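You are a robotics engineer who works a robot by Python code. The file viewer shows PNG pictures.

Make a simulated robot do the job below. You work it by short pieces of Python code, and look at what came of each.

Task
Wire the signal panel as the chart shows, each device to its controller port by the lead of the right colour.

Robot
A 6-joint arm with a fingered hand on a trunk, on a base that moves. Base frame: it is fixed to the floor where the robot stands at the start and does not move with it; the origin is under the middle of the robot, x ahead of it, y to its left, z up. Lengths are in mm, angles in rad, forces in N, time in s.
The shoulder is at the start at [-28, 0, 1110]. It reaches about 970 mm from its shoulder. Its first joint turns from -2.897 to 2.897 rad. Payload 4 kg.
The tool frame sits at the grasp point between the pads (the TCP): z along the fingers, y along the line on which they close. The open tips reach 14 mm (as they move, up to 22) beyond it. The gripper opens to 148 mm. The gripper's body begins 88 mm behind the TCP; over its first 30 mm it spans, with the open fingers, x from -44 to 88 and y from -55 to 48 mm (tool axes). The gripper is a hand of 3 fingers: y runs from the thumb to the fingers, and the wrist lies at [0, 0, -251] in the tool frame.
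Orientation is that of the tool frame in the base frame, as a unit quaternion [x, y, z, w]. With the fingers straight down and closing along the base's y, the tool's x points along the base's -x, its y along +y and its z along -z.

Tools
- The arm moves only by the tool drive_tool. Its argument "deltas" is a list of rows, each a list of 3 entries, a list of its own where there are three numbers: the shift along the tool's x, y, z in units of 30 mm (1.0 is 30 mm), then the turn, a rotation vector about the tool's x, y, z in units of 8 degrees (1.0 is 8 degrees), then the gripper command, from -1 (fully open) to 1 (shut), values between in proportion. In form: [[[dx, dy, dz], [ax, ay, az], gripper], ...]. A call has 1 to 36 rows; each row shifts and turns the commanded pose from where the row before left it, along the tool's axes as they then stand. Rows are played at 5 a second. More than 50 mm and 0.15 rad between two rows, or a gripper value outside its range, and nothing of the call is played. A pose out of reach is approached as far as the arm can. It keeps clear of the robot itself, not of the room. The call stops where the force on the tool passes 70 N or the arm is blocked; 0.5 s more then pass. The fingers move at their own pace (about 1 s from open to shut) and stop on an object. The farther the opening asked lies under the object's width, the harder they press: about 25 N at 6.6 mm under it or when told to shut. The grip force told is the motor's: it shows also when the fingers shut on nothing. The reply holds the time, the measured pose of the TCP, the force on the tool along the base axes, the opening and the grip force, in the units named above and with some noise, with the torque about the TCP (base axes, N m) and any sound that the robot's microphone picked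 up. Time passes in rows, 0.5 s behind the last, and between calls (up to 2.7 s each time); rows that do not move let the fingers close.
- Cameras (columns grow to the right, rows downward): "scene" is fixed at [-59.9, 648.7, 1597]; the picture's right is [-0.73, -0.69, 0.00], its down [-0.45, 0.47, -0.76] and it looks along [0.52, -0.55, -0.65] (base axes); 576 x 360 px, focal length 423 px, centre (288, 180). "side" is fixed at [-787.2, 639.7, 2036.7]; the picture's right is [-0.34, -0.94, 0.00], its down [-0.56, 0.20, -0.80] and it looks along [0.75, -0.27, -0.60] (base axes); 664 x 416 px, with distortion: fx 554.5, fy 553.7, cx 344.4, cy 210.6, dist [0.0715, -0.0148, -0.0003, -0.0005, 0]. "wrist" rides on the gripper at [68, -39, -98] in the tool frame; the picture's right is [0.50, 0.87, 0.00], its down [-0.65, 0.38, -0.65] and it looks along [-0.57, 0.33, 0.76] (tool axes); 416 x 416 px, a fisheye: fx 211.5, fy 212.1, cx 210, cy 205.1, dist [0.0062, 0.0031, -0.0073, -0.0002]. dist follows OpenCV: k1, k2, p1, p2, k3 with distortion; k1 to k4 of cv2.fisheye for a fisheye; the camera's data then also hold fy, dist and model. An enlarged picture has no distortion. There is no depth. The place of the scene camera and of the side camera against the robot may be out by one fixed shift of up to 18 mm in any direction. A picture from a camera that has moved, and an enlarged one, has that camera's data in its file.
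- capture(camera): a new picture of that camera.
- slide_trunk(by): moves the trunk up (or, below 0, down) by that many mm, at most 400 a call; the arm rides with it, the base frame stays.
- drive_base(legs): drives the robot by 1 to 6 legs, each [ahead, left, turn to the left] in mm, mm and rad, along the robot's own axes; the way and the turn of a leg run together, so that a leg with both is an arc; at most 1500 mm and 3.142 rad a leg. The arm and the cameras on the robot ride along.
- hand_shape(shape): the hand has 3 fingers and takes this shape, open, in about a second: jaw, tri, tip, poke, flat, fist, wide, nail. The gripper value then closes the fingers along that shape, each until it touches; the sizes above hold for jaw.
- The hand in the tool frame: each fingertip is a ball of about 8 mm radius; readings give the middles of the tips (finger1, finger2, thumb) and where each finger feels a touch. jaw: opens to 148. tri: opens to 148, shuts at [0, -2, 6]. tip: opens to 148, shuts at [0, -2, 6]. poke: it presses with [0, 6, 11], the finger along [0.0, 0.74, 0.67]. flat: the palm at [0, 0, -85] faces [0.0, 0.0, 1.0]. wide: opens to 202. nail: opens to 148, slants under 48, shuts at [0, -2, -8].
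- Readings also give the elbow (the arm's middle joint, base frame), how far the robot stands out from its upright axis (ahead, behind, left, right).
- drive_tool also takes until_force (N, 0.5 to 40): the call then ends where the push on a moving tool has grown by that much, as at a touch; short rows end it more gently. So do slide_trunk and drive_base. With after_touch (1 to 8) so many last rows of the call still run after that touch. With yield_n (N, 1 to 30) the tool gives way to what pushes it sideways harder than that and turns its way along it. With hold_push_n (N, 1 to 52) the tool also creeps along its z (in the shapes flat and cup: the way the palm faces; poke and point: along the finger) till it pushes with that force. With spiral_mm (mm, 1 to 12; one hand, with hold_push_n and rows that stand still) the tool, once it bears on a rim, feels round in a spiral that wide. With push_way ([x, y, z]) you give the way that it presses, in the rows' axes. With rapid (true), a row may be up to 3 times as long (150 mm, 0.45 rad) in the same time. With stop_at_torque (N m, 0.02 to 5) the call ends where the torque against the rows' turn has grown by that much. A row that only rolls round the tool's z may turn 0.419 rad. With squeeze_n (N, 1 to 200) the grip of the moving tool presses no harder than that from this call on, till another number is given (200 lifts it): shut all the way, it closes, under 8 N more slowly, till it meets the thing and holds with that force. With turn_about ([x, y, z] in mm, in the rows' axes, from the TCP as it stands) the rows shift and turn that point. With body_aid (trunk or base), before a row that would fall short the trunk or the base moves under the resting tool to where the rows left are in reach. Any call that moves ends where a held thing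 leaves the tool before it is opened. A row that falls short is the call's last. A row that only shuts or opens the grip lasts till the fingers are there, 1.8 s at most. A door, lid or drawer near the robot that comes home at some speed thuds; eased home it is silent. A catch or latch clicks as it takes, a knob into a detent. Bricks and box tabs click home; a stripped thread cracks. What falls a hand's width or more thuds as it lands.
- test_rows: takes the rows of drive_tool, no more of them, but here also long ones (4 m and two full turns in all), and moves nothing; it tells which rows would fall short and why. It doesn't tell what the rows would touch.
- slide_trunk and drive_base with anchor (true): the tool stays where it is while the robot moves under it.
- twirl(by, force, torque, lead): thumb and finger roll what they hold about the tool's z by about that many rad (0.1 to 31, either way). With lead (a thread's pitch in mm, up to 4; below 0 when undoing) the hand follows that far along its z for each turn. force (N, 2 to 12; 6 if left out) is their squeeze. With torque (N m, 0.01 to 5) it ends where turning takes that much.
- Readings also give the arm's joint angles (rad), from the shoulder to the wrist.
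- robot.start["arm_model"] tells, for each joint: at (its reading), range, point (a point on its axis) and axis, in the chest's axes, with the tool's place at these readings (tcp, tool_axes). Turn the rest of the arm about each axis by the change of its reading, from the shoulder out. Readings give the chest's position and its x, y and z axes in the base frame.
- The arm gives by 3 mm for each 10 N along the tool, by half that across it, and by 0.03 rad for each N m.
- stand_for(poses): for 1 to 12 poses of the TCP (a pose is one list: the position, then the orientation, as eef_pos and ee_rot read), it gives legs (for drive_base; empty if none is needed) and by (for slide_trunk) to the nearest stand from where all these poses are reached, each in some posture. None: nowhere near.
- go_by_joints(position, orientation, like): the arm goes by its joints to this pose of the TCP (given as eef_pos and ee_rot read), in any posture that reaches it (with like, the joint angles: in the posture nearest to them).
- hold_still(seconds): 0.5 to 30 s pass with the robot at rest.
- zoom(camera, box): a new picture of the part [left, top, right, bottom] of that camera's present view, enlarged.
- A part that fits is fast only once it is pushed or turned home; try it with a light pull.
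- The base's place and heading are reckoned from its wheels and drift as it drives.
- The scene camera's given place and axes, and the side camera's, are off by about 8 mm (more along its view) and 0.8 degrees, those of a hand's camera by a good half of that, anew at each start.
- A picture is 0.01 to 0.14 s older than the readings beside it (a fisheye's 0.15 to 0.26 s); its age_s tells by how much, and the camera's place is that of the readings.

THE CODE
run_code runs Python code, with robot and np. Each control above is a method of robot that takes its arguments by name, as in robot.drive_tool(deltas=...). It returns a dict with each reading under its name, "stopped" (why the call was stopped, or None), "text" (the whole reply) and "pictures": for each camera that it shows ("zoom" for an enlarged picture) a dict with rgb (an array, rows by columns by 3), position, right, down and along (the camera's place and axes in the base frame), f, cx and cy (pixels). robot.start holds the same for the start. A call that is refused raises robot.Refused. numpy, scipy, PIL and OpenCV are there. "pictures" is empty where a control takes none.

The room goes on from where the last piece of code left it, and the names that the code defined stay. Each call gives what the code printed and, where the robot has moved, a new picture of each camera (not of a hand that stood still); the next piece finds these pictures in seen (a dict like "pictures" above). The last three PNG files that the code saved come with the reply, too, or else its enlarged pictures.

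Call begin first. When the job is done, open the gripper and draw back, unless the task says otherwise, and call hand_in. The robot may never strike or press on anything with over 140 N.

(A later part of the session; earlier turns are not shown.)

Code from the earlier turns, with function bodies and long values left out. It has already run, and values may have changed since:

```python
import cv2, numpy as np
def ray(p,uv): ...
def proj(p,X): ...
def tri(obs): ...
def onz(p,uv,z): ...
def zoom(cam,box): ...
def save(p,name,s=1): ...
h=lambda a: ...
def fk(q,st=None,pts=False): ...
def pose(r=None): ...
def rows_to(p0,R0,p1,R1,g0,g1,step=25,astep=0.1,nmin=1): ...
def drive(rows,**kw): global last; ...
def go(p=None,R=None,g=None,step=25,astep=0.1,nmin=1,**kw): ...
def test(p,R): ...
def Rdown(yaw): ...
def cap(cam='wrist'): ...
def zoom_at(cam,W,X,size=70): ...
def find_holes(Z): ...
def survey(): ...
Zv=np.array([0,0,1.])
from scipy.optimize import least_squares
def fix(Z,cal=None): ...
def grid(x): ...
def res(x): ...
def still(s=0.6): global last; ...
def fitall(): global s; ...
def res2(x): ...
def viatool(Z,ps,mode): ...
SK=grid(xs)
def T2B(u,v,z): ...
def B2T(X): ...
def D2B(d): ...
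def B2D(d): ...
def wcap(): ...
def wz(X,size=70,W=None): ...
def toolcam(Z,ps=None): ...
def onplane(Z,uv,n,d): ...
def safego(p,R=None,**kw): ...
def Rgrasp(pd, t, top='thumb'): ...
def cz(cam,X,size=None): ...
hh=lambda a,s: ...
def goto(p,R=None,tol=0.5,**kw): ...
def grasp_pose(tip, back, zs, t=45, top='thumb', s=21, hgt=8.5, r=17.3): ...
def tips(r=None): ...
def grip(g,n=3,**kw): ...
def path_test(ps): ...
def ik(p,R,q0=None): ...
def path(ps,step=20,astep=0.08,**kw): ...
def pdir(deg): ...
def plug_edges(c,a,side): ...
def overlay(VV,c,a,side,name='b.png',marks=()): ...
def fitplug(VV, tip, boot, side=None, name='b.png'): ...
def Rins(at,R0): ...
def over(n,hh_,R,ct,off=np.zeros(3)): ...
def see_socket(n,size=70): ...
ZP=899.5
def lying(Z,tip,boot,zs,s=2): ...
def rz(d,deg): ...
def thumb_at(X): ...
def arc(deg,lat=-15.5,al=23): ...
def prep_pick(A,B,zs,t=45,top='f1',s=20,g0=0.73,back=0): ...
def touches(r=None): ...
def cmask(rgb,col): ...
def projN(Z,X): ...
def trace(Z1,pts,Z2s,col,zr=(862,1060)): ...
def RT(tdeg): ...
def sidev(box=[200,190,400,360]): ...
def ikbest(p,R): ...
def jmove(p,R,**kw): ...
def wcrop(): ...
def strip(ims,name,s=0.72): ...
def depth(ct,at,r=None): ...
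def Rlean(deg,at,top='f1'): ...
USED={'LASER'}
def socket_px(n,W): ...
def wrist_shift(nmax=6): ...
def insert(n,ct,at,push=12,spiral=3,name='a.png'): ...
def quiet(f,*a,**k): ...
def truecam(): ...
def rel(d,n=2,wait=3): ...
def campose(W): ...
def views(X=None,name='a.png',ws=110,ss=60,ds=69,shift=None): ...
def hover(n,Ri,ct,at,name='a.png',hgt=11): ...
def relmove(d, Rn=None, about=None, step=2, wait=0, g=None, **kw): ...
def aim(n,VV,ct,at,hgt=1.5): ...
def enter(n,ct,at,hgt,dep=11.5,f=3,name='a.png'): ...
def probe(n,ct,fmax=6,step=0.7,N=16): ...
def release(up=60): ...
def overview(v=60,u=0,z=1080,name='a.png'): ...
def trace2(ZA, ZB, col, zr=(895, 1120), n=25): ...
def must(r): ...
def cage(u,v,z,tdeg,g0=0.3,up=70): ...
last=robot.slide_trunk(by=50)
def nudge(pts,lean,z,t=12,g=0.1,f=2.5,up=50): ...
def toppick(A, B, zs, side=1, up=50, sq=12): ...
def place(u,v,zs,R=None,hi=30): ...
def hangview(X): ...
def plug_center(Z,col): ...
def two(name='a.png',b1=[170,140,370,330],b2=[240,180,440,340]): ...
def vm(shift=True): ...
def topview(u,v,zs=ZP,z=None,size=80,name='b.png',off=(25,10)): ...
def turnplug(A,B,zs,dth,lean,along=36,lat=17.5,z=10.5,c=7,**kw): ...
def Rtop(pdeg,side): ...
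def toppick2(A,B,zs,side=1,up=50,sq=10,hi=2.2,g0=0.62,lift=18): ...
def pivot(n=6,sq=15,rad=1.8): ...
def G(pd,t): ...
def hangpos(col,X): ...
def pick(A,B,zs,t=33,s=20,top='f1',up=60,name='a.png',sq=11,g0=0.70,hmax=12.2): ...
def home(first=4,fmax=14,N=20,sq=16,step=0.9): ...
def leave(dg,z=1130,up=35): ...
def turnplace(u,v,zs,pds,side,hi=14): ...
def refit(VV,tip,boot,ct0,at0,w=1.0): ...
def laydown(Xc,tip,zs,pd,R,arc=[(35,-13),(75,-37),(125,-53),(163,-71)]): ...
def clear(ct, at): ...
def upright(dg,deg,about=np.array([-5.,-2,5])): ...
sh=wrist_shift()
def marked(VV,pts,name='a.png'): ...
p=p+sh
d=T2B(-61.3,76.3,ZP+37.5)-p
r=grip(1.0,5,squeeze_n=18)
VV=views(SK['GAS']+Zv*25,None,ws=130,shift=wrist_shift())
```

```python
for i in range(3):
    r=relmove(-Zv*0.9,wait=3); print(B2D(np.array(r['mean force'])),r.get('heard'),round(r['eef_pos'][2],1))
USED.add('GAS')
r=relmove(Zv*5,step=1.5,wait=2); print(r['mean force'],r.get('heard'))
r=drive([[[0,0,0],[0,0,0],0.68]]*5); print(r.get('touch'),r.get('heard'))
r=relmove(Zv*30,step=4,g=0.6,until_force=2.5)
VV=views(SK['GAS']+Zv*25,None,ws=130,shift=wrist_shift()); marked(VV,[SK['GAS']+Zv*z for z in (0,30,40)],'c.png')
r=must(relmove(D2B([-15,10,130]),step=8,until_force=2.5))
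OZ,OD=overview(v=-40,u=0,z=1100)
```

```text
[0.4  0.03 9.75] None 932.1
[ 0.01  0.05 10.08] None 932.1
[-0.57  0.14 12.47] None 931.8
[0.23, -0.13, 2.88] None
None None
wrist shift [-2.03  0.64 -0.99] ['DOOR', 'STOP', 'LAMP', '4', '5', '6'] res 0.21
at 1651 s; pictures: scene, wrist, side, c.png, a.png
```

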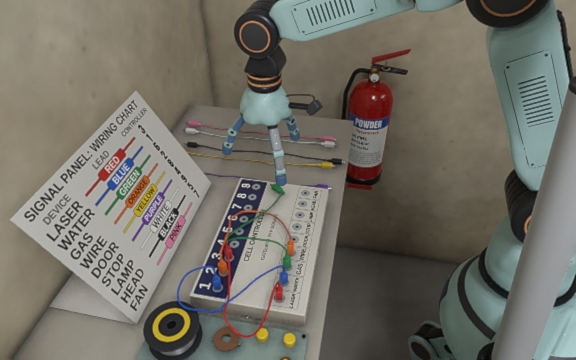

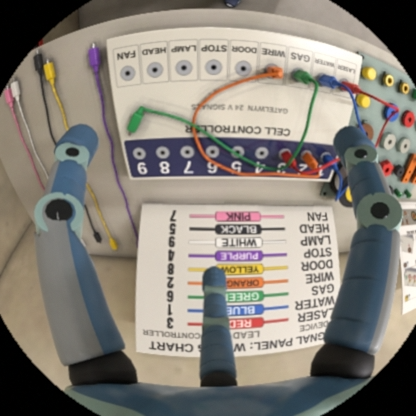

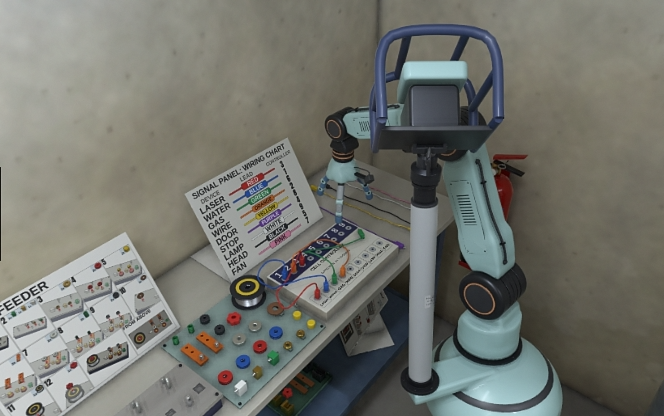

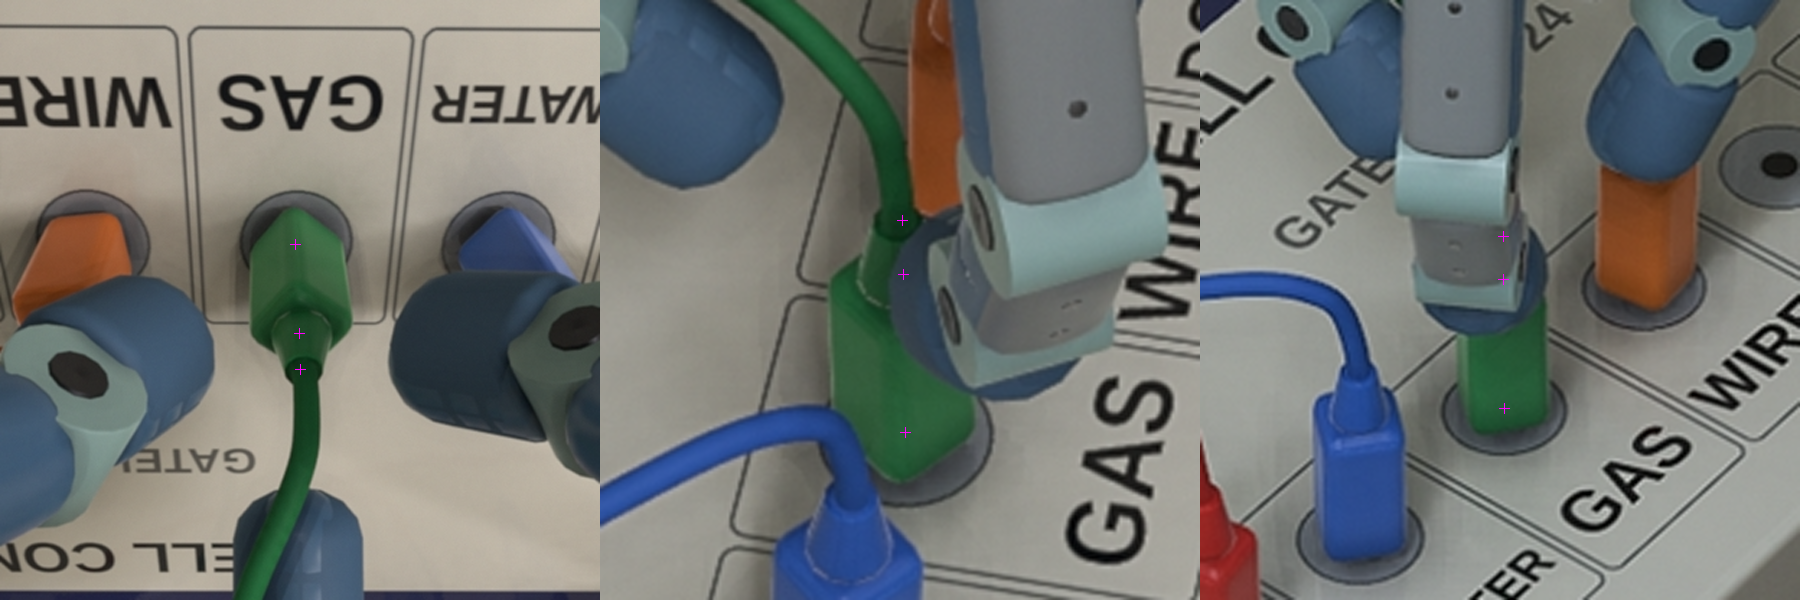

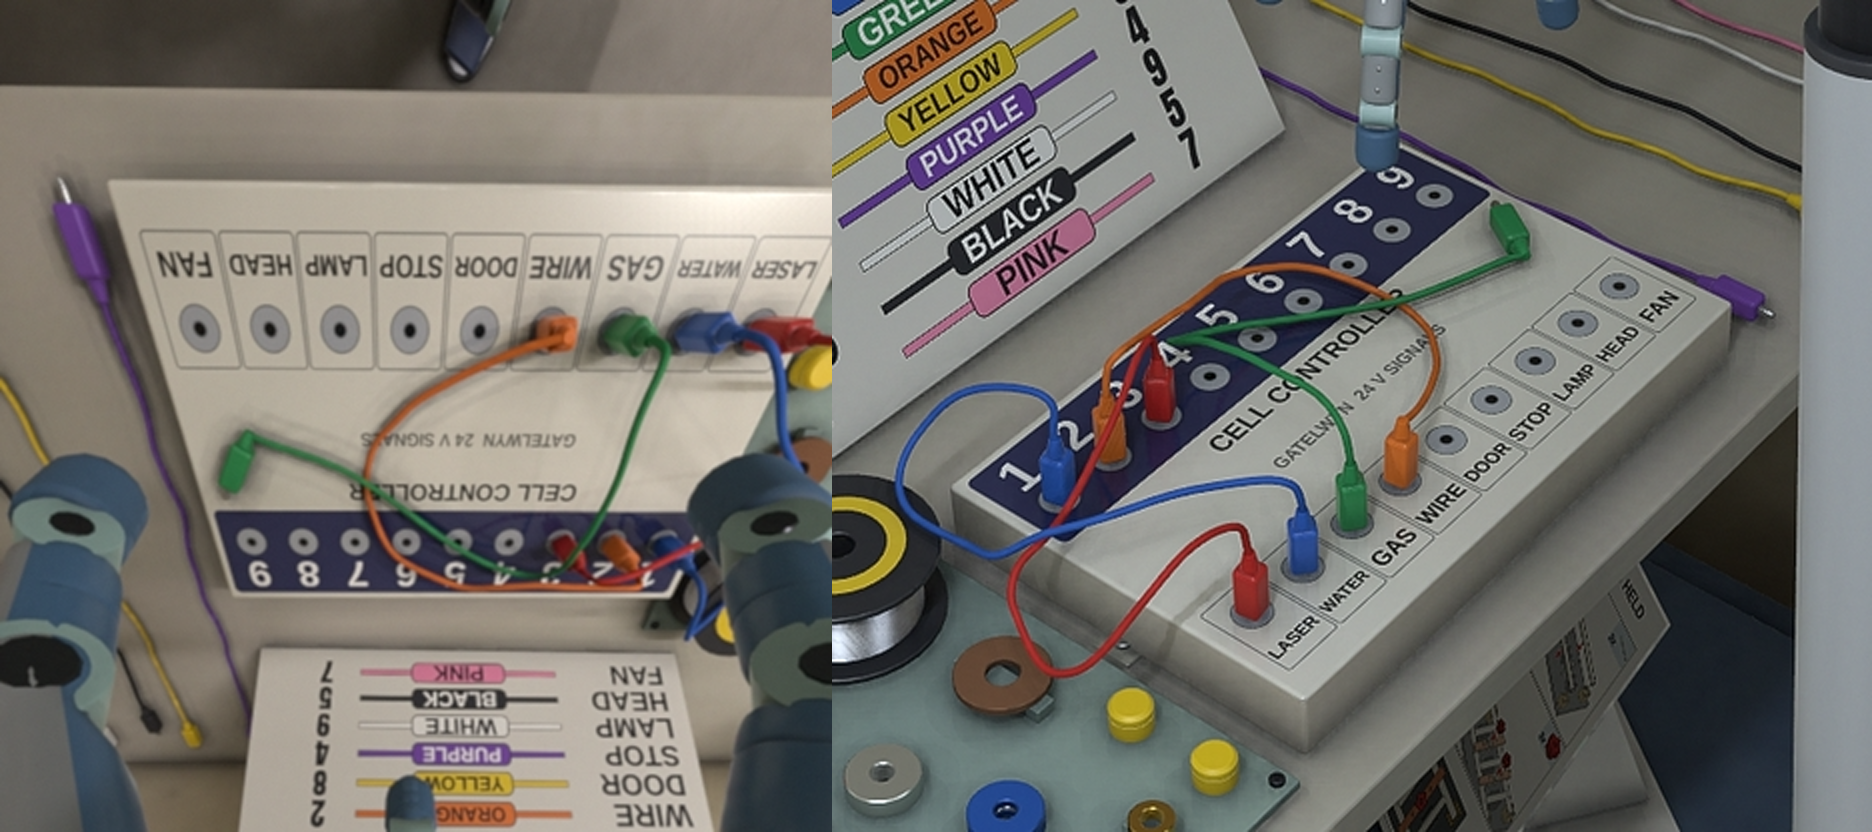

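```python
Z=topview(8,-152,ZP,z=1040,size=80,off=(20,10))
```

```text
at 1654 s; pictures: scene, wrist, side, b.png
```

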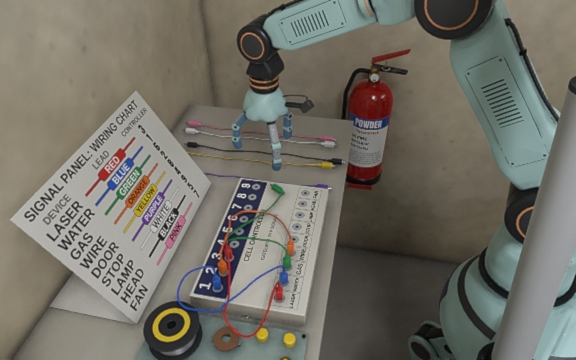

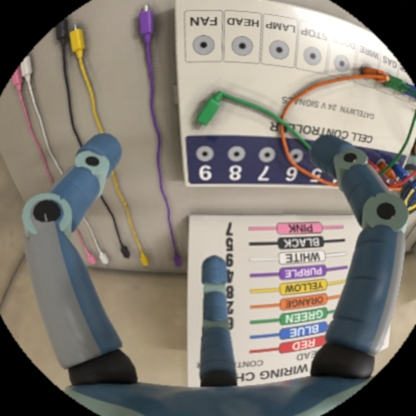

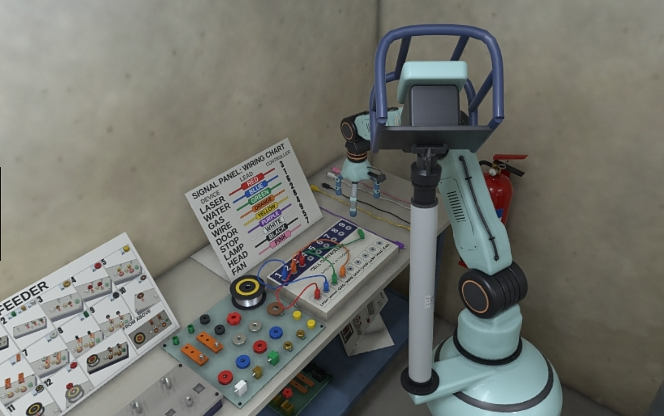

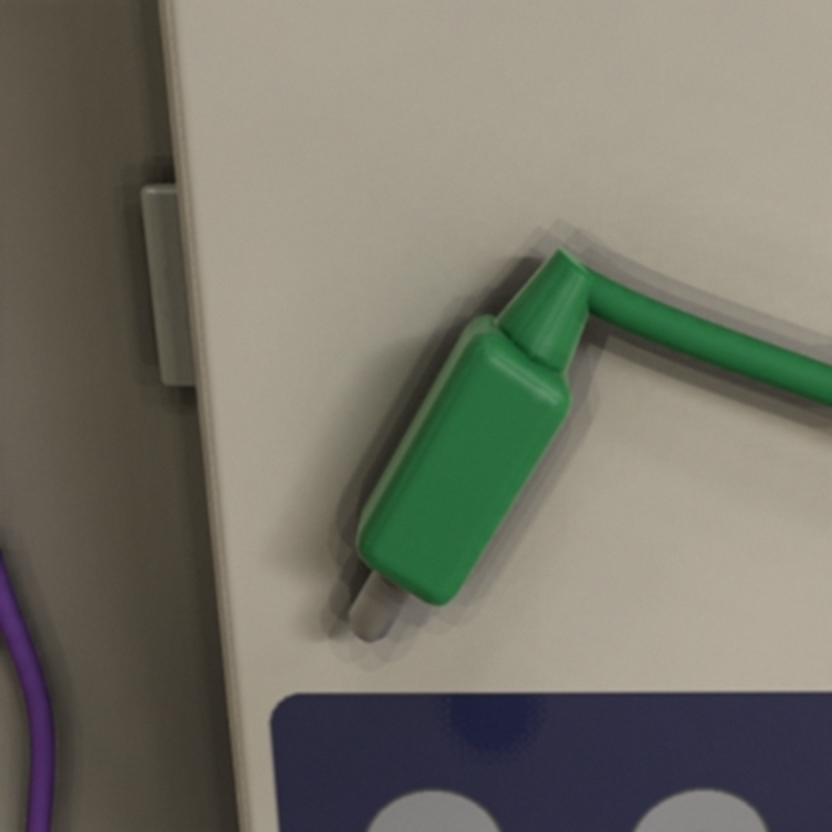

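```python
A,B=lying(Z,(360,636),(577,261),ZP)
Rt=toppick2(A,B,ZP,side=-1,hi=0,lift=14,sq=10)
if last['grip_width']>8:
    turnplace(-8,-138,ZP,[-60,-95],-1,hi=12)
    Z=topview(-8,-138,ZP,z=1040,size=90,off=(20,0),name='c.png')
```

```text
tip [  28.33 -160.98  906.3 ] boot [ -13.61 -134.67  906.3 ] len 49.5 dir -32.1
ik [-0.25  0.52  0.    1.69 -0.05  0.79 -1.29] 0.0
STOPPED: stopped in row 12: the force on the tool changed by as much as was asked; the commanded pose now lies on the row's line, as far along as the tool got
down [10.58 10.86 10.86] [array([  -0.6, -127.3,  901.7]), None, None]
9.5 [[6.7, 7.4, 2.7], [-7.3, 6.6, 2.8], [0.3, -17.5, 6.1]] [[6.1, 3.0, 3.7], [-7.9, 3.0, 2.4], [0.2, -11.6, 5.5]]
10.1 [[7.4, 4.8, 2.8], [-8.7, 6.3, 3.5], [-1.0, -18.3, 6.3]] [[6.8, 0.7, 5.0], [-6.5, 2.2, 3.0], [-0.1, -13.8, 5.2]]
9.9 [[6.9, 1.8, 4.9], [-8.5, 1.1, 3.5], [0.0, -13.9, 4.9]]
STOPPED: stopped in row 8: the force on the tool changed by as much as was asked; the commanded pose now lies on the row's line, as far along as the tool got
[12.02 11.52  8.52]
at 1680 s; pictures: scene, wrist, side, b.png, c.png
```

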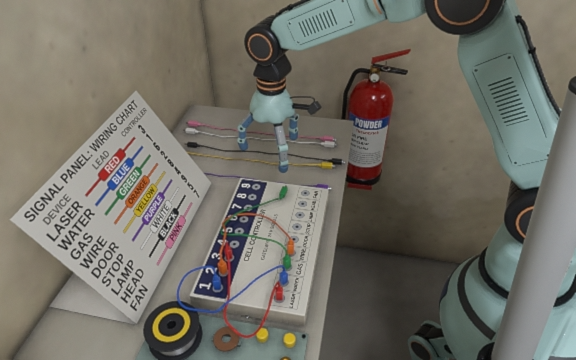

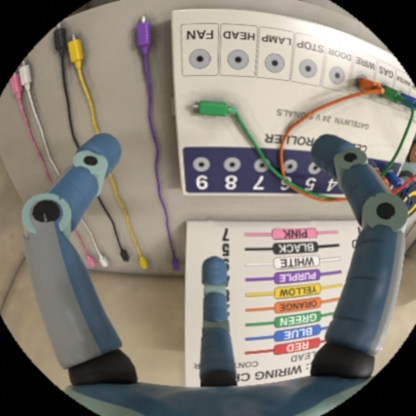

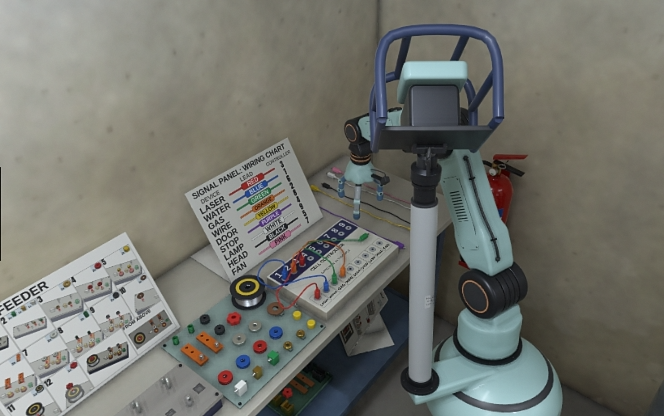

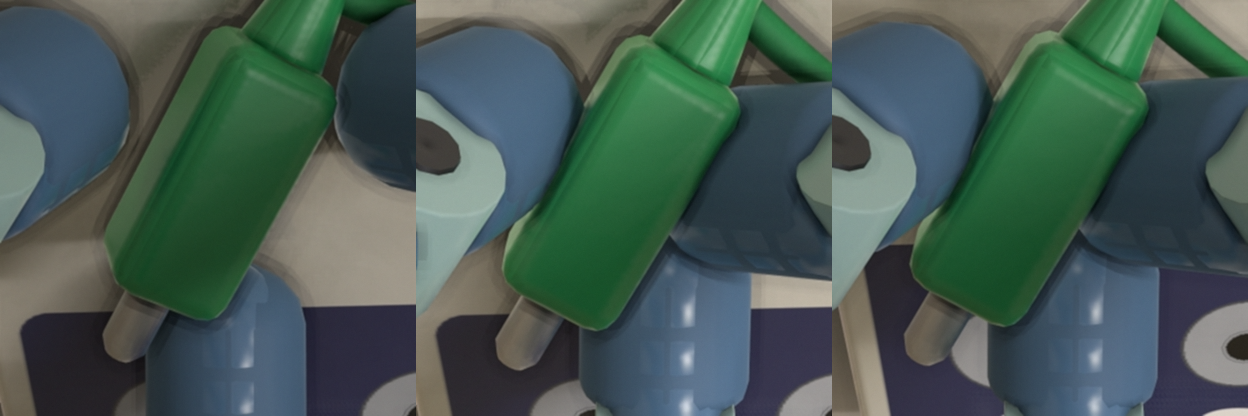

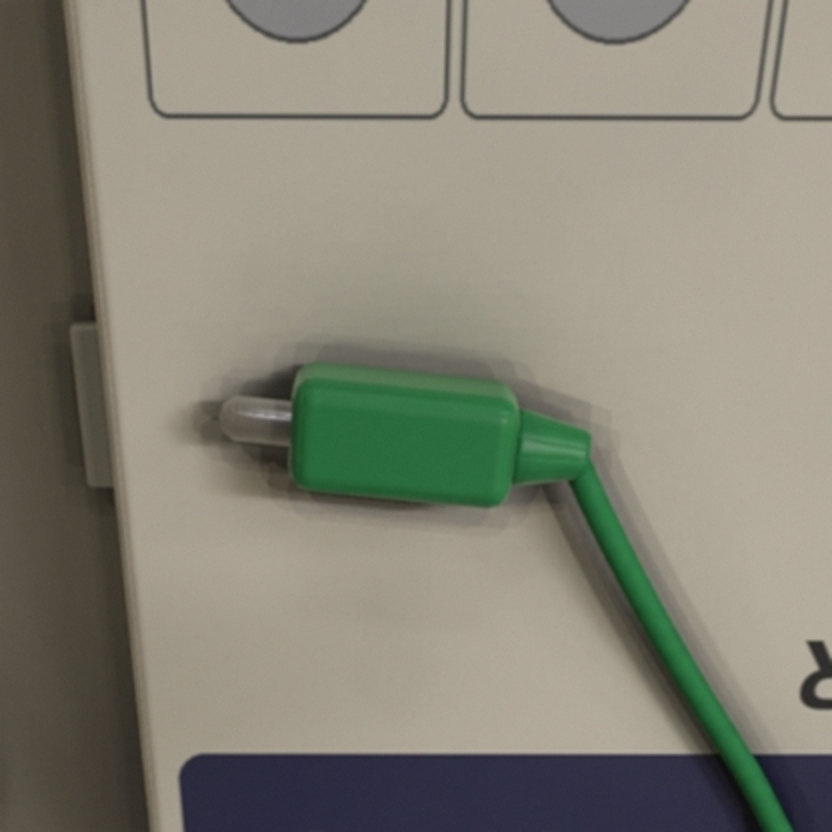

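```python
TOP='thumb'
UPD={'f1':np.array([0.866,0.5,0]),'thumb':np.array([0,-1.,0])}; IDX={'f1':0,'thumb':2}
def G(pd,t): return Rgrasp(pdir(pd),t,TOP)
def Rlean(deg,at): return Rins(at,Rgrasp(pdir(deg),0,TOP))
def depth(ct,at,r=None):
    r=r or last; up=UPD[TOP]; up=up-at*(at@up); up/=np.linalg.norm(up)
    print('contacts (along from front face, above axis):',[None if f is None else (round(float(-(np.array(f)-ct)@at-7.5),1),round(float((np.array(f)-ct)@up),1)) for f in r.get('touch') or []])
def clear(ct,at):
    f=np.array(last['fingertips'][IDX[TOP]]); j=f+UPD[TOP]*21+np.array([0,0,-5])
    print('top ball height',round(-(f-ct)@at-7.5,1),'joint',round(-(j-ct)@at-7.5,1))
def pivot(n=6,sq=15,rad=1.8):
    a=wcrop()
    for i in range(n):
        quiet(grip,1.0,4,squeeze_n=1.5); r=grip(1.0,5,squeeze_n=sq)
        if np.array(r['fingertips'][IDX[TOP]])@UPD[TOP]<rad or r['grip_width']<4: break
    b=wcrop(); strip([a,b],'b.png',1.0)
def refit(VV,tip,boot,ct0,at0,w=1.0):
    p,R=VV[0]['ps']; lat=np.cross(UPD[TOP],[0,0,1.]); l0=(ct0-25*at0)@lat
    def rs(x):
        c=x[:3];a=x[3:]/np.linalg.norm(x[3:]); out=[(np.linalg.norm(x[3:])-1)*10,w*((c-25*a)@lat-l0)]
        for pts,X in ((tip,p+R@c),(boot,p+R@(c-47.5*a))):
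            for q in pts:
                i=int(q[0]//600); Z=VV[i]; d=np.linalg.norm(X-Z['position'])
                out+=list((proj(Z,X)-[q[0]-600*i,q[1]])*d/Z['f']*(2 if i==0 else 1))
        return np.array(out)
    s_=least_squares(rs,np.r_[ct0,at0]); c=s_.x[:3];a=s_.x[3:]/np.linalg.norm(s_.x[3:])
    print('tip(tool)',c,'axis',a,'alpha',round(np.rad2deg(np.arccos(a[2])),1),'| tip(table)',B2T(p+R@c),'axis',B2D(R@a),'res',np.abs(s_.fun).max().round(2))
    return c,a
def pick(A,B,zs,t=33,s=20,up=60,name='a.png',sq=11,g0=0.70,hmax=12.2):
    p,R=grasp_pose(A,B,zs,t=t,top=TOP,s=s,hgt=9,r=18.5); print('ik',*ikbest(p,R))
    drive([[[0,0,0],[0,0,0],0.55]]*3+[[[0,0,0],[0,0,0],g0]]*3)
    jmove(p+Zv*up,R,astep=0.12); must(safego(p+Zv*18,R,step=10,until_force=4)); still(0.5)
    r=go(p-Zv*3,R,step=2,until_force=2.2); hs=tips()[:,2]-zs; print('down',hs,touches(),r['wrist_force'])
    a=wcrop()
    if np.delete(hs,IDX[TOP]).mean()>hmax:
        save(a,name,2); raise Exception('stopped too high')
    r=drive([[[0,0,0],[0,0,0],1.0]]*5,squeeze_n=4); print('pinch',r['grasp_force'],[None if x is None else round(x[2]-zs,1) for x in touches()])
    b=wcrop()
    p0,R0=pose(); r=drive(rows_to(p0,R0,p0+Zv*6,R0,1,1,step=2),squeeze_n=6)
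    p0,R0=pose(); r=drive(rows_to(p0,R0,p0+Zv*16,R0,1,1,step=4)+[[[0,0,0],[0,0,0],1.0]]*4,squeeze_n=sq)
    print('held',r['grasp_force'],r['fingertips'],r.get('touch'))
    c=wcrop(); strip([a,b,c],name,1.0)
A,B=lying(Z,(221,417),(591,453),ZP)
pick(A,B,ZP,t=33,s=20.5,sq=11,up=70)
print(last['joint angles']); two('b.png')
```

```text
tip [ -14.32 -163.53  906.3 ] boot [  -9.94 -113.88  906.3 ] len 49.8 dir -95.0
ik [-0.52  0.53  0.    1.84 -0.89  0.89 -0.87] 0.0
STOPPED: stopped in row 11: the force on the tool changed by as much as was asked; the commanded pose now lies on the row's line, as far along as the tool got
down [11.   10.54 25.48] [array([ -24.1, -133.8,  900.9]), array([   2.1, -136.1,  900.7]), None] [0.1, 0.7, 0.9]
pinch 3.2 [np.float64(12.5), np.float64(12.2), np.float64(15.5)]
held 11.1 [[12.0, 7.1, 5.8], [-12.1, 5.7, 6.8], [-0.5, -7.0, 3.5]] [[6.3, 7.0, 5.0], [-7.0, 6.5, 6.2], [0.3, -2.9, 8.6]]
[-0.525, 0.489, 0.0, 1.836, -0.857, 0.923, -0.915]
at 1695 s; pictures: scene, wrist, side, a.png, b.png
```

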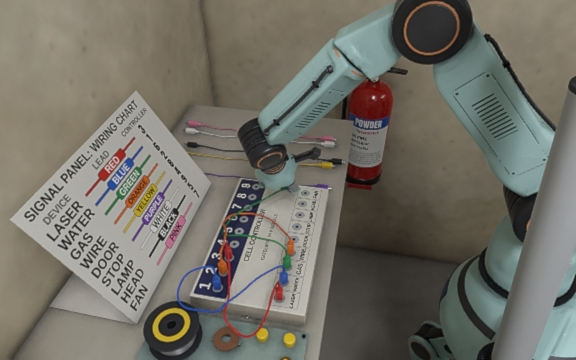

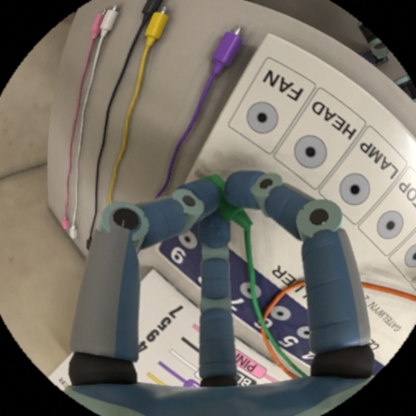

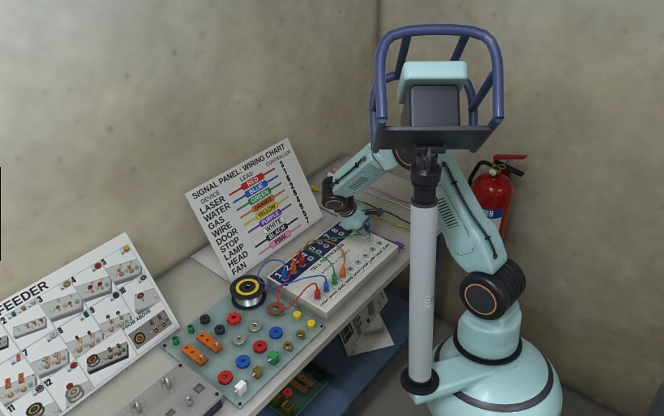

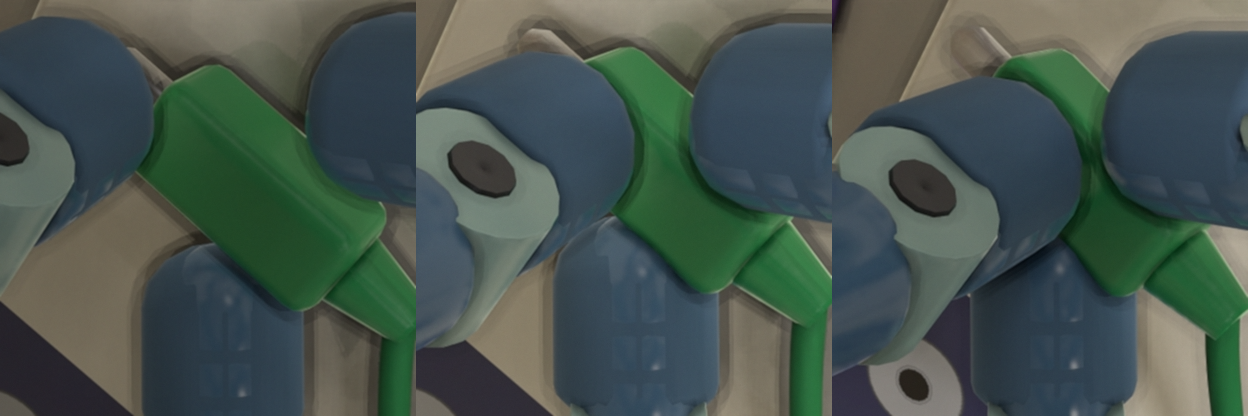

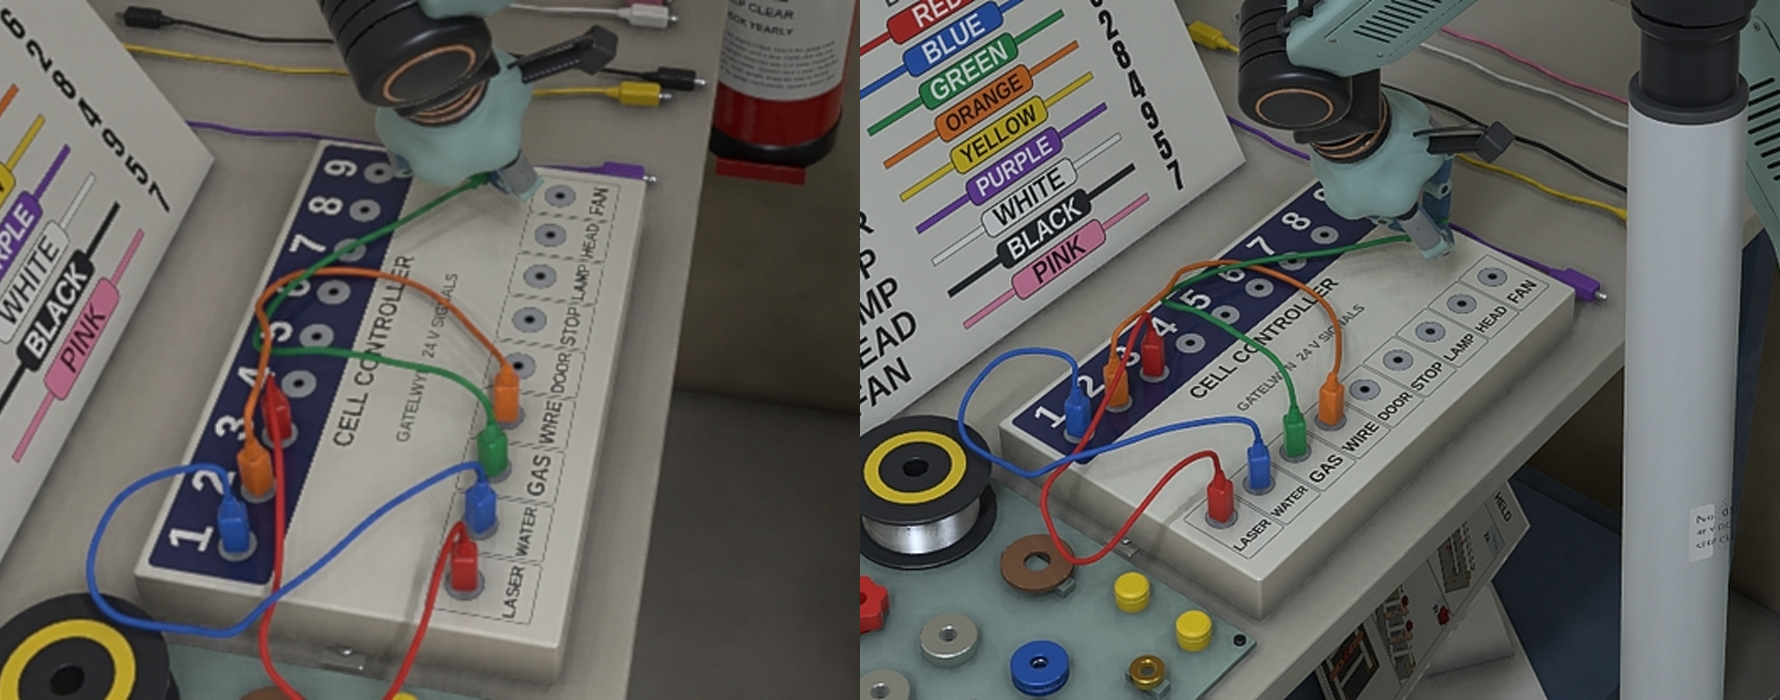

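```python
r=must(path([(T2B(10,-130,960),G(-85,15)),(T2B(60,-100,965),G(-60,0))],step=8,until_force=3)); print(r['grasp_force'],r['fingertips'],r.get('touch'),r['joint angles'])
ct,at=np.array([0,-8,26.]),np.array([0,-0.7,0.71])
VV=vm(); two('b.png')
```

```text
11.0 [[11.7, 6.4, 5.2], [-12.1, 5.7, 6.8], [-0.3, -6.9, 3.8]] [[7.1, 5.9, 5.0], [-7.3, 5.6, 5.0], [-0.9, -2.9, 8.9]] [-0.36, 0.534, 0.0, 1.503, -0.059, 0.969, -2.271]
wrist shift [0.49 0.05 0.01] ['9', '8', '5', '4'] res 0.06
marks [[[241, 196], [498, 491]], [[896, 354], [944, 323]], [[1509, 344], [1482, 311]]]
at 1700 s; pictures: scene, wrist, side, a.png, b.png
```

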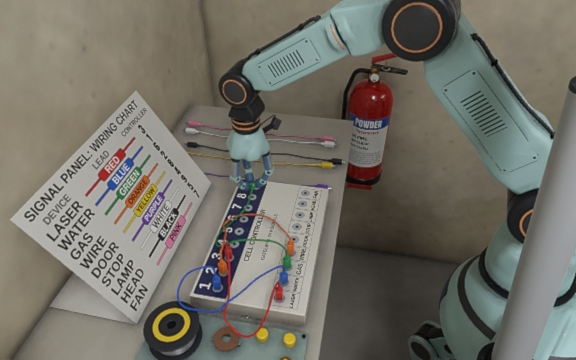

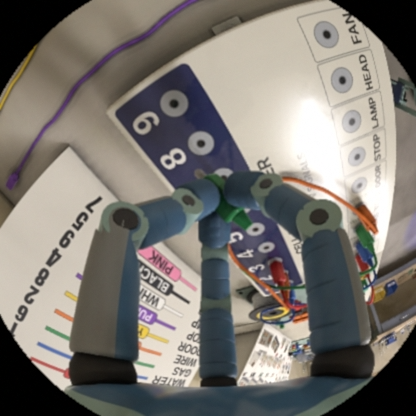

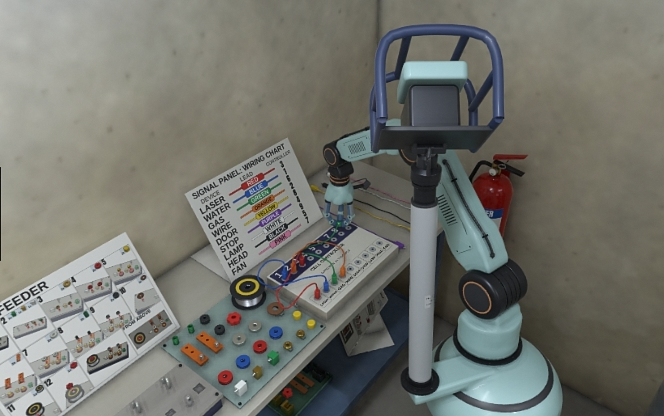

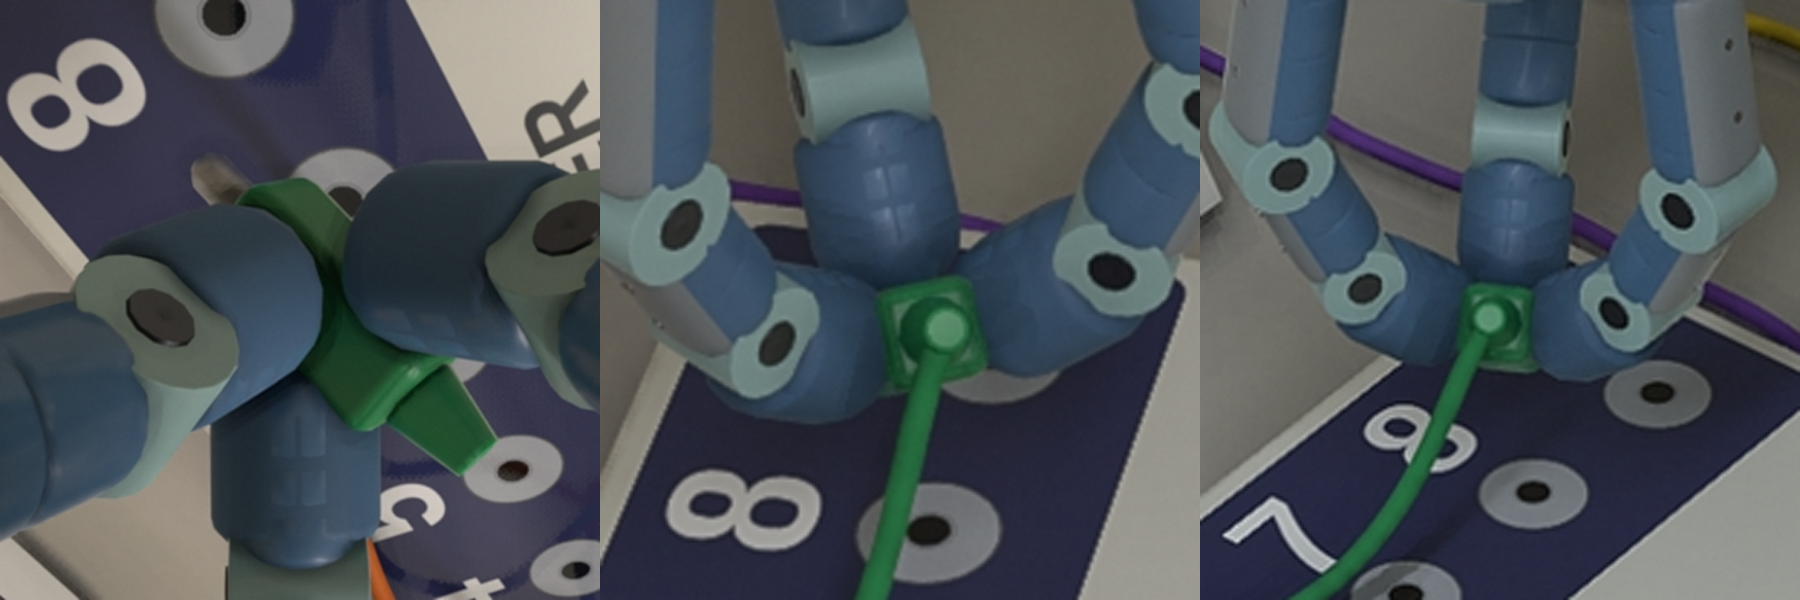

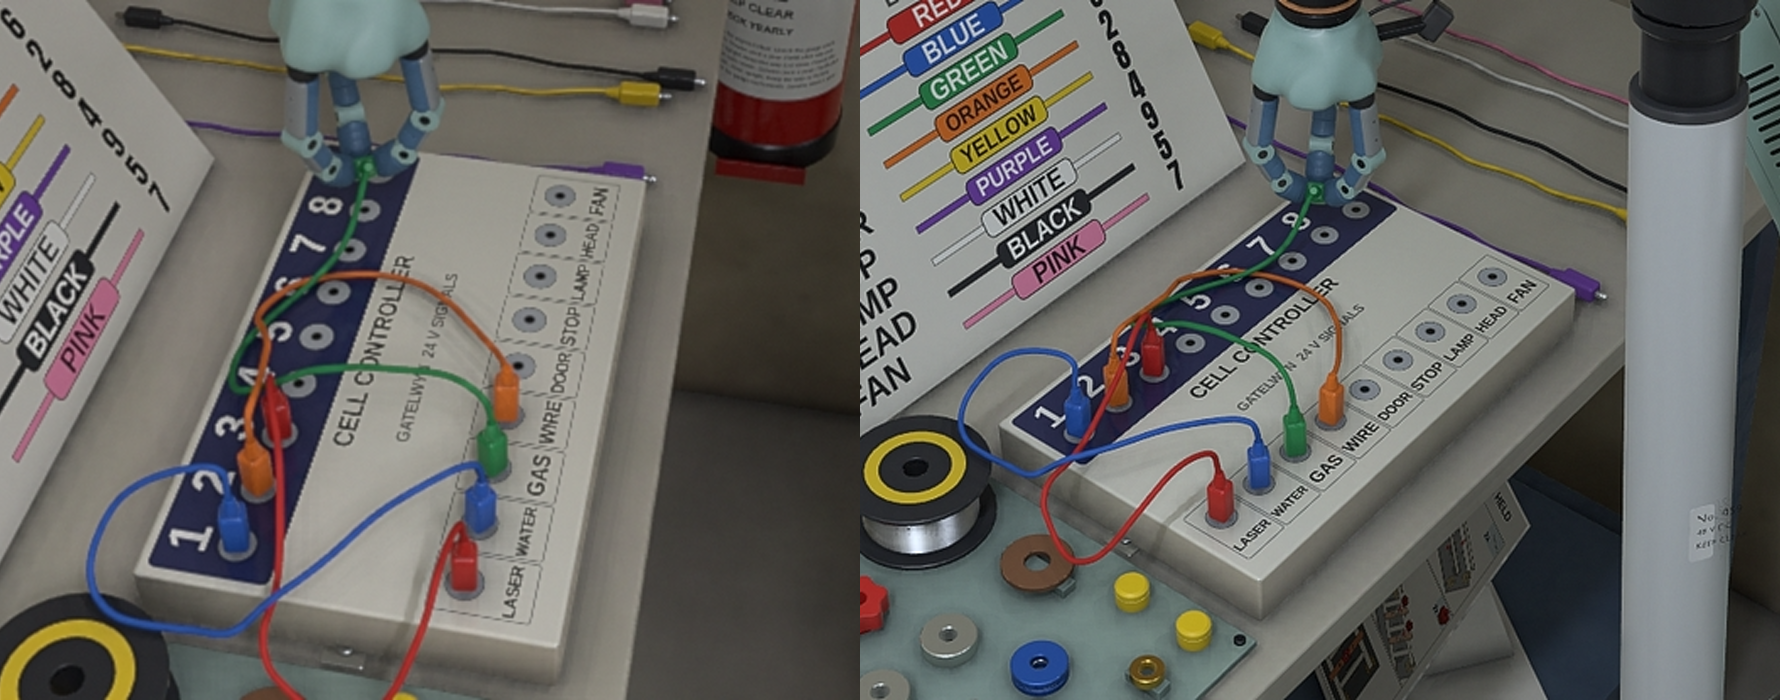

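```python
ct,at=fitplug(VV,[(209,174)],[(479,458),(945,329),(1488,318)],name=None)
depth(ct,at); clear(ct,at)
```

```text
tip(tool) [  0.09 -12.64  27.24] axis(tool) [-0.01 -0.75  0.67] alpha 48.3 | tip(table) [  65.29 -111.94  937.86] axis [ 0.38 -0.64 -0.67] res 0.08
contacts (along from front face, above axis): [(21.2, 4.4), (20.8, 4.4), (12.0, 7.2)]
top ball height 12.4 joint 0.0
at 1700 s; pictures: none, as the robot has not moved
```

```python
dg=-70; Ri=G(dg,-24); print(ikbest(over('6',0,Ri,ct),Ri),B2D(Ri@at))
r=must(path([(over('6',14,Ri,ct,pdir(dg)*55),Ri),(over('6',9,Ri,ct,pdir(dg)*25),Ri),(over('6',8,Ri,ct),Ri)],step=5,until_force=3))
VV=hover('6',Ri,ct,at,hgt=7); two('b.png')
```

```text
(array([-0.31,  0.72,  0.  ,  1.32,  0.32,  1.23, -2.32]), np.float64(0.0)) [ 0.15 -0.38 -0.91]
wrist shift [ 0.17  0.35 -0.32] ['8', '7'] res 0.01
grip 10.9 [[7.5, 4.6, 5.3], [-6.9, 4.2, 6.0], [-0.4, -3.3, 9.1]] tip-socket [-0.76 -0.25  9.56] axis [ 0.15 -0.38 -0.91]
marks [[[217, 186], [462, 444]], [[912, 389], [903, 261]], [[1512, 375], [1475, 259]]]
at 1705 s; pictures: scene, wrist, side, a.png, b.png
```

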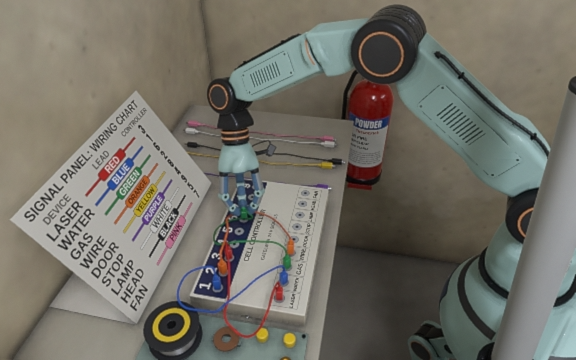

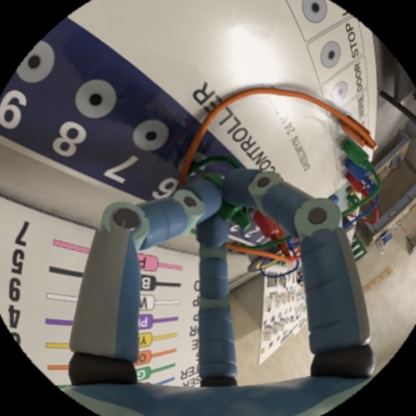

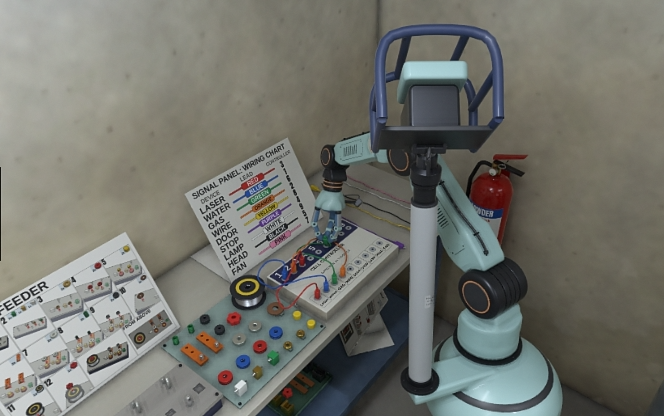

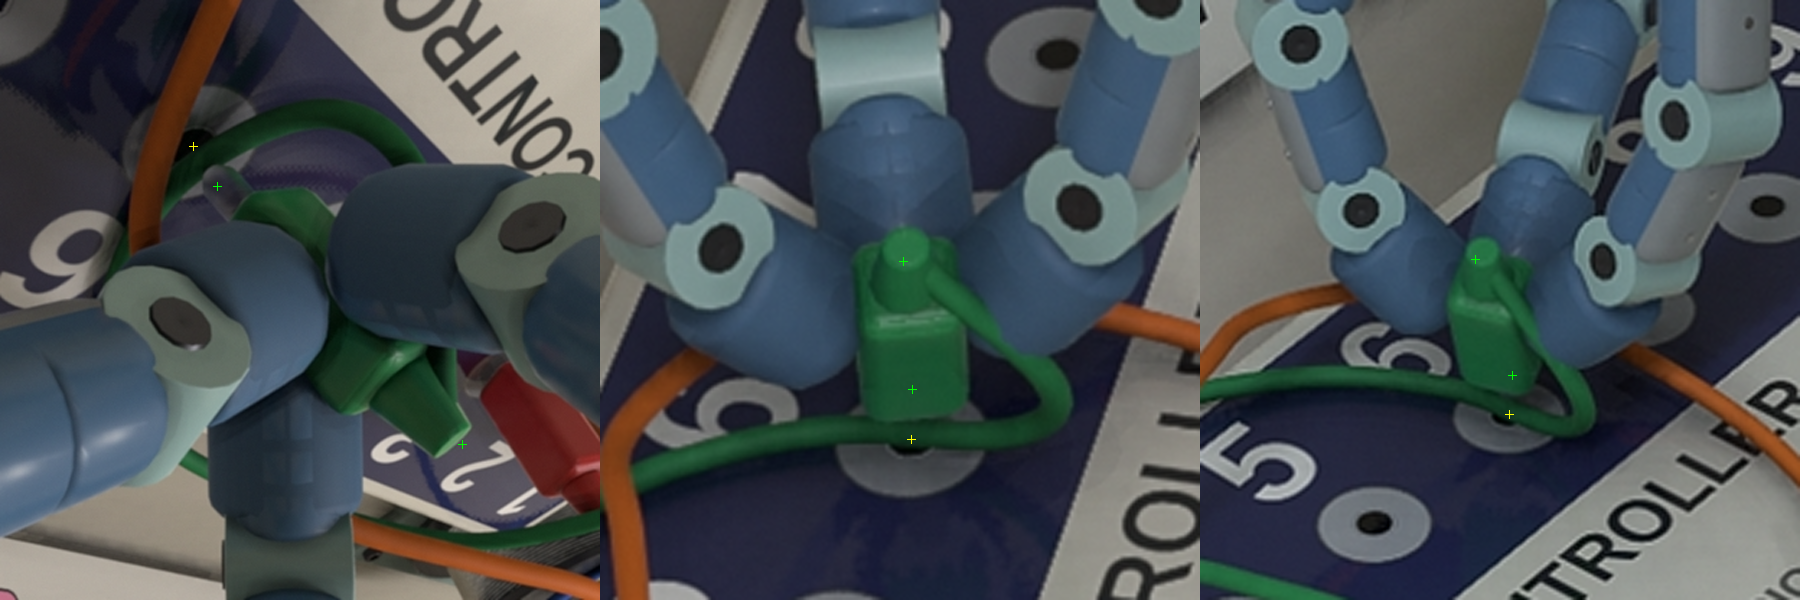

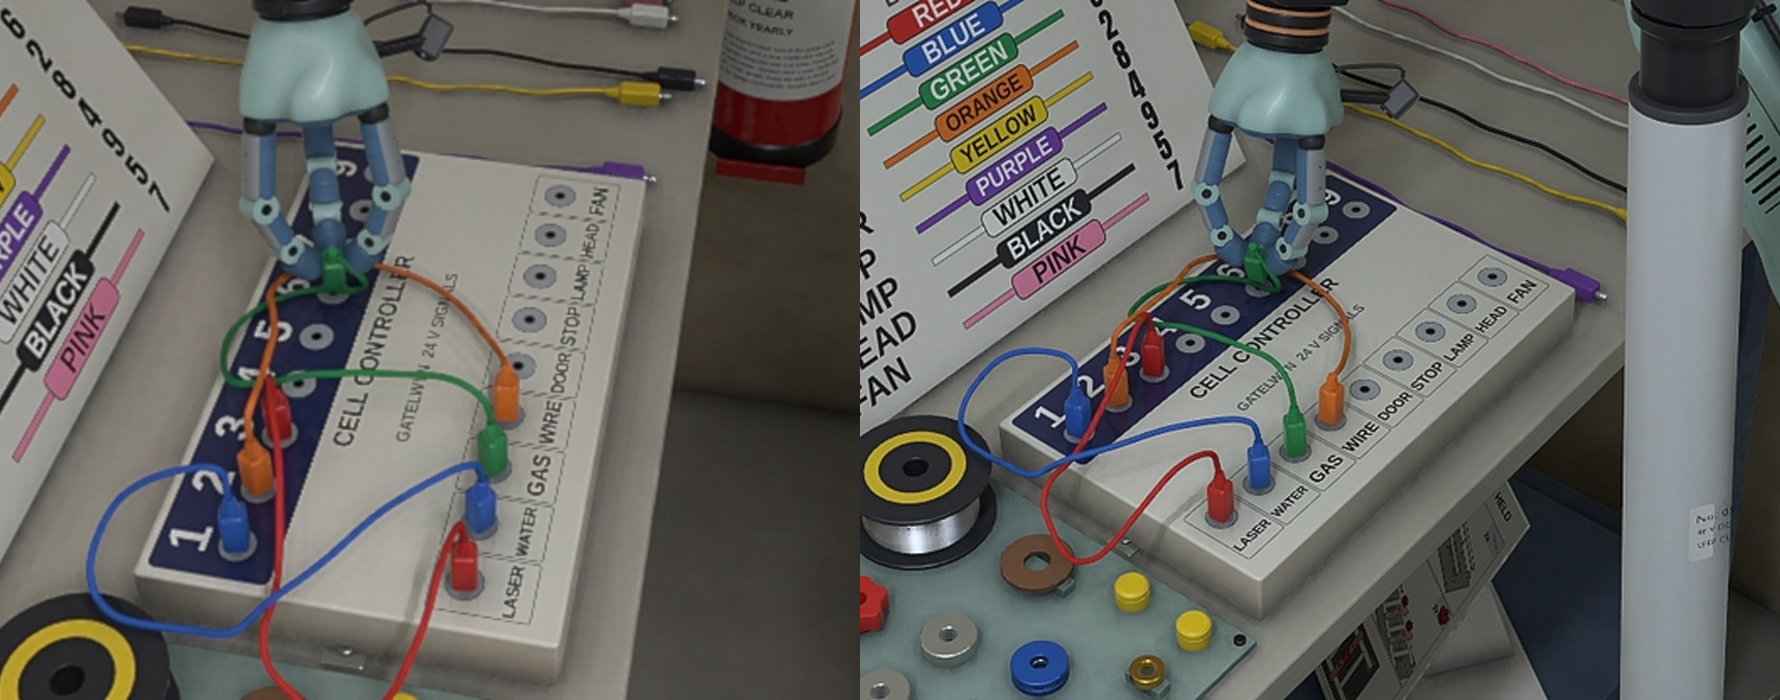

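```python
r=must(path([(T2B(55,-40,1000),G(-65,-15)),(T2B(35,-45,1130),G(-55,-10)),(T2B(25,-45,1185),G(-55,-10))],step=10,until_force=2.5)); print(r['grasp_force'],r['fingertips'],r.get('touch'))
two('a.png',b1=[150,110,380,330],b2=[230,150,440,340])
```

```text
11.3 [[13.2, 3.4, 5.3], [-12.3, 3.9, 4.2], [0.2, -6.5, 3.3]] [[6.7, 3.4, 5.1], [-6.9, 4.4, 5.8], [0.5, -2.1, 6.4]]
at 1716 s; pictures: scene, wrist, side, a.png
```

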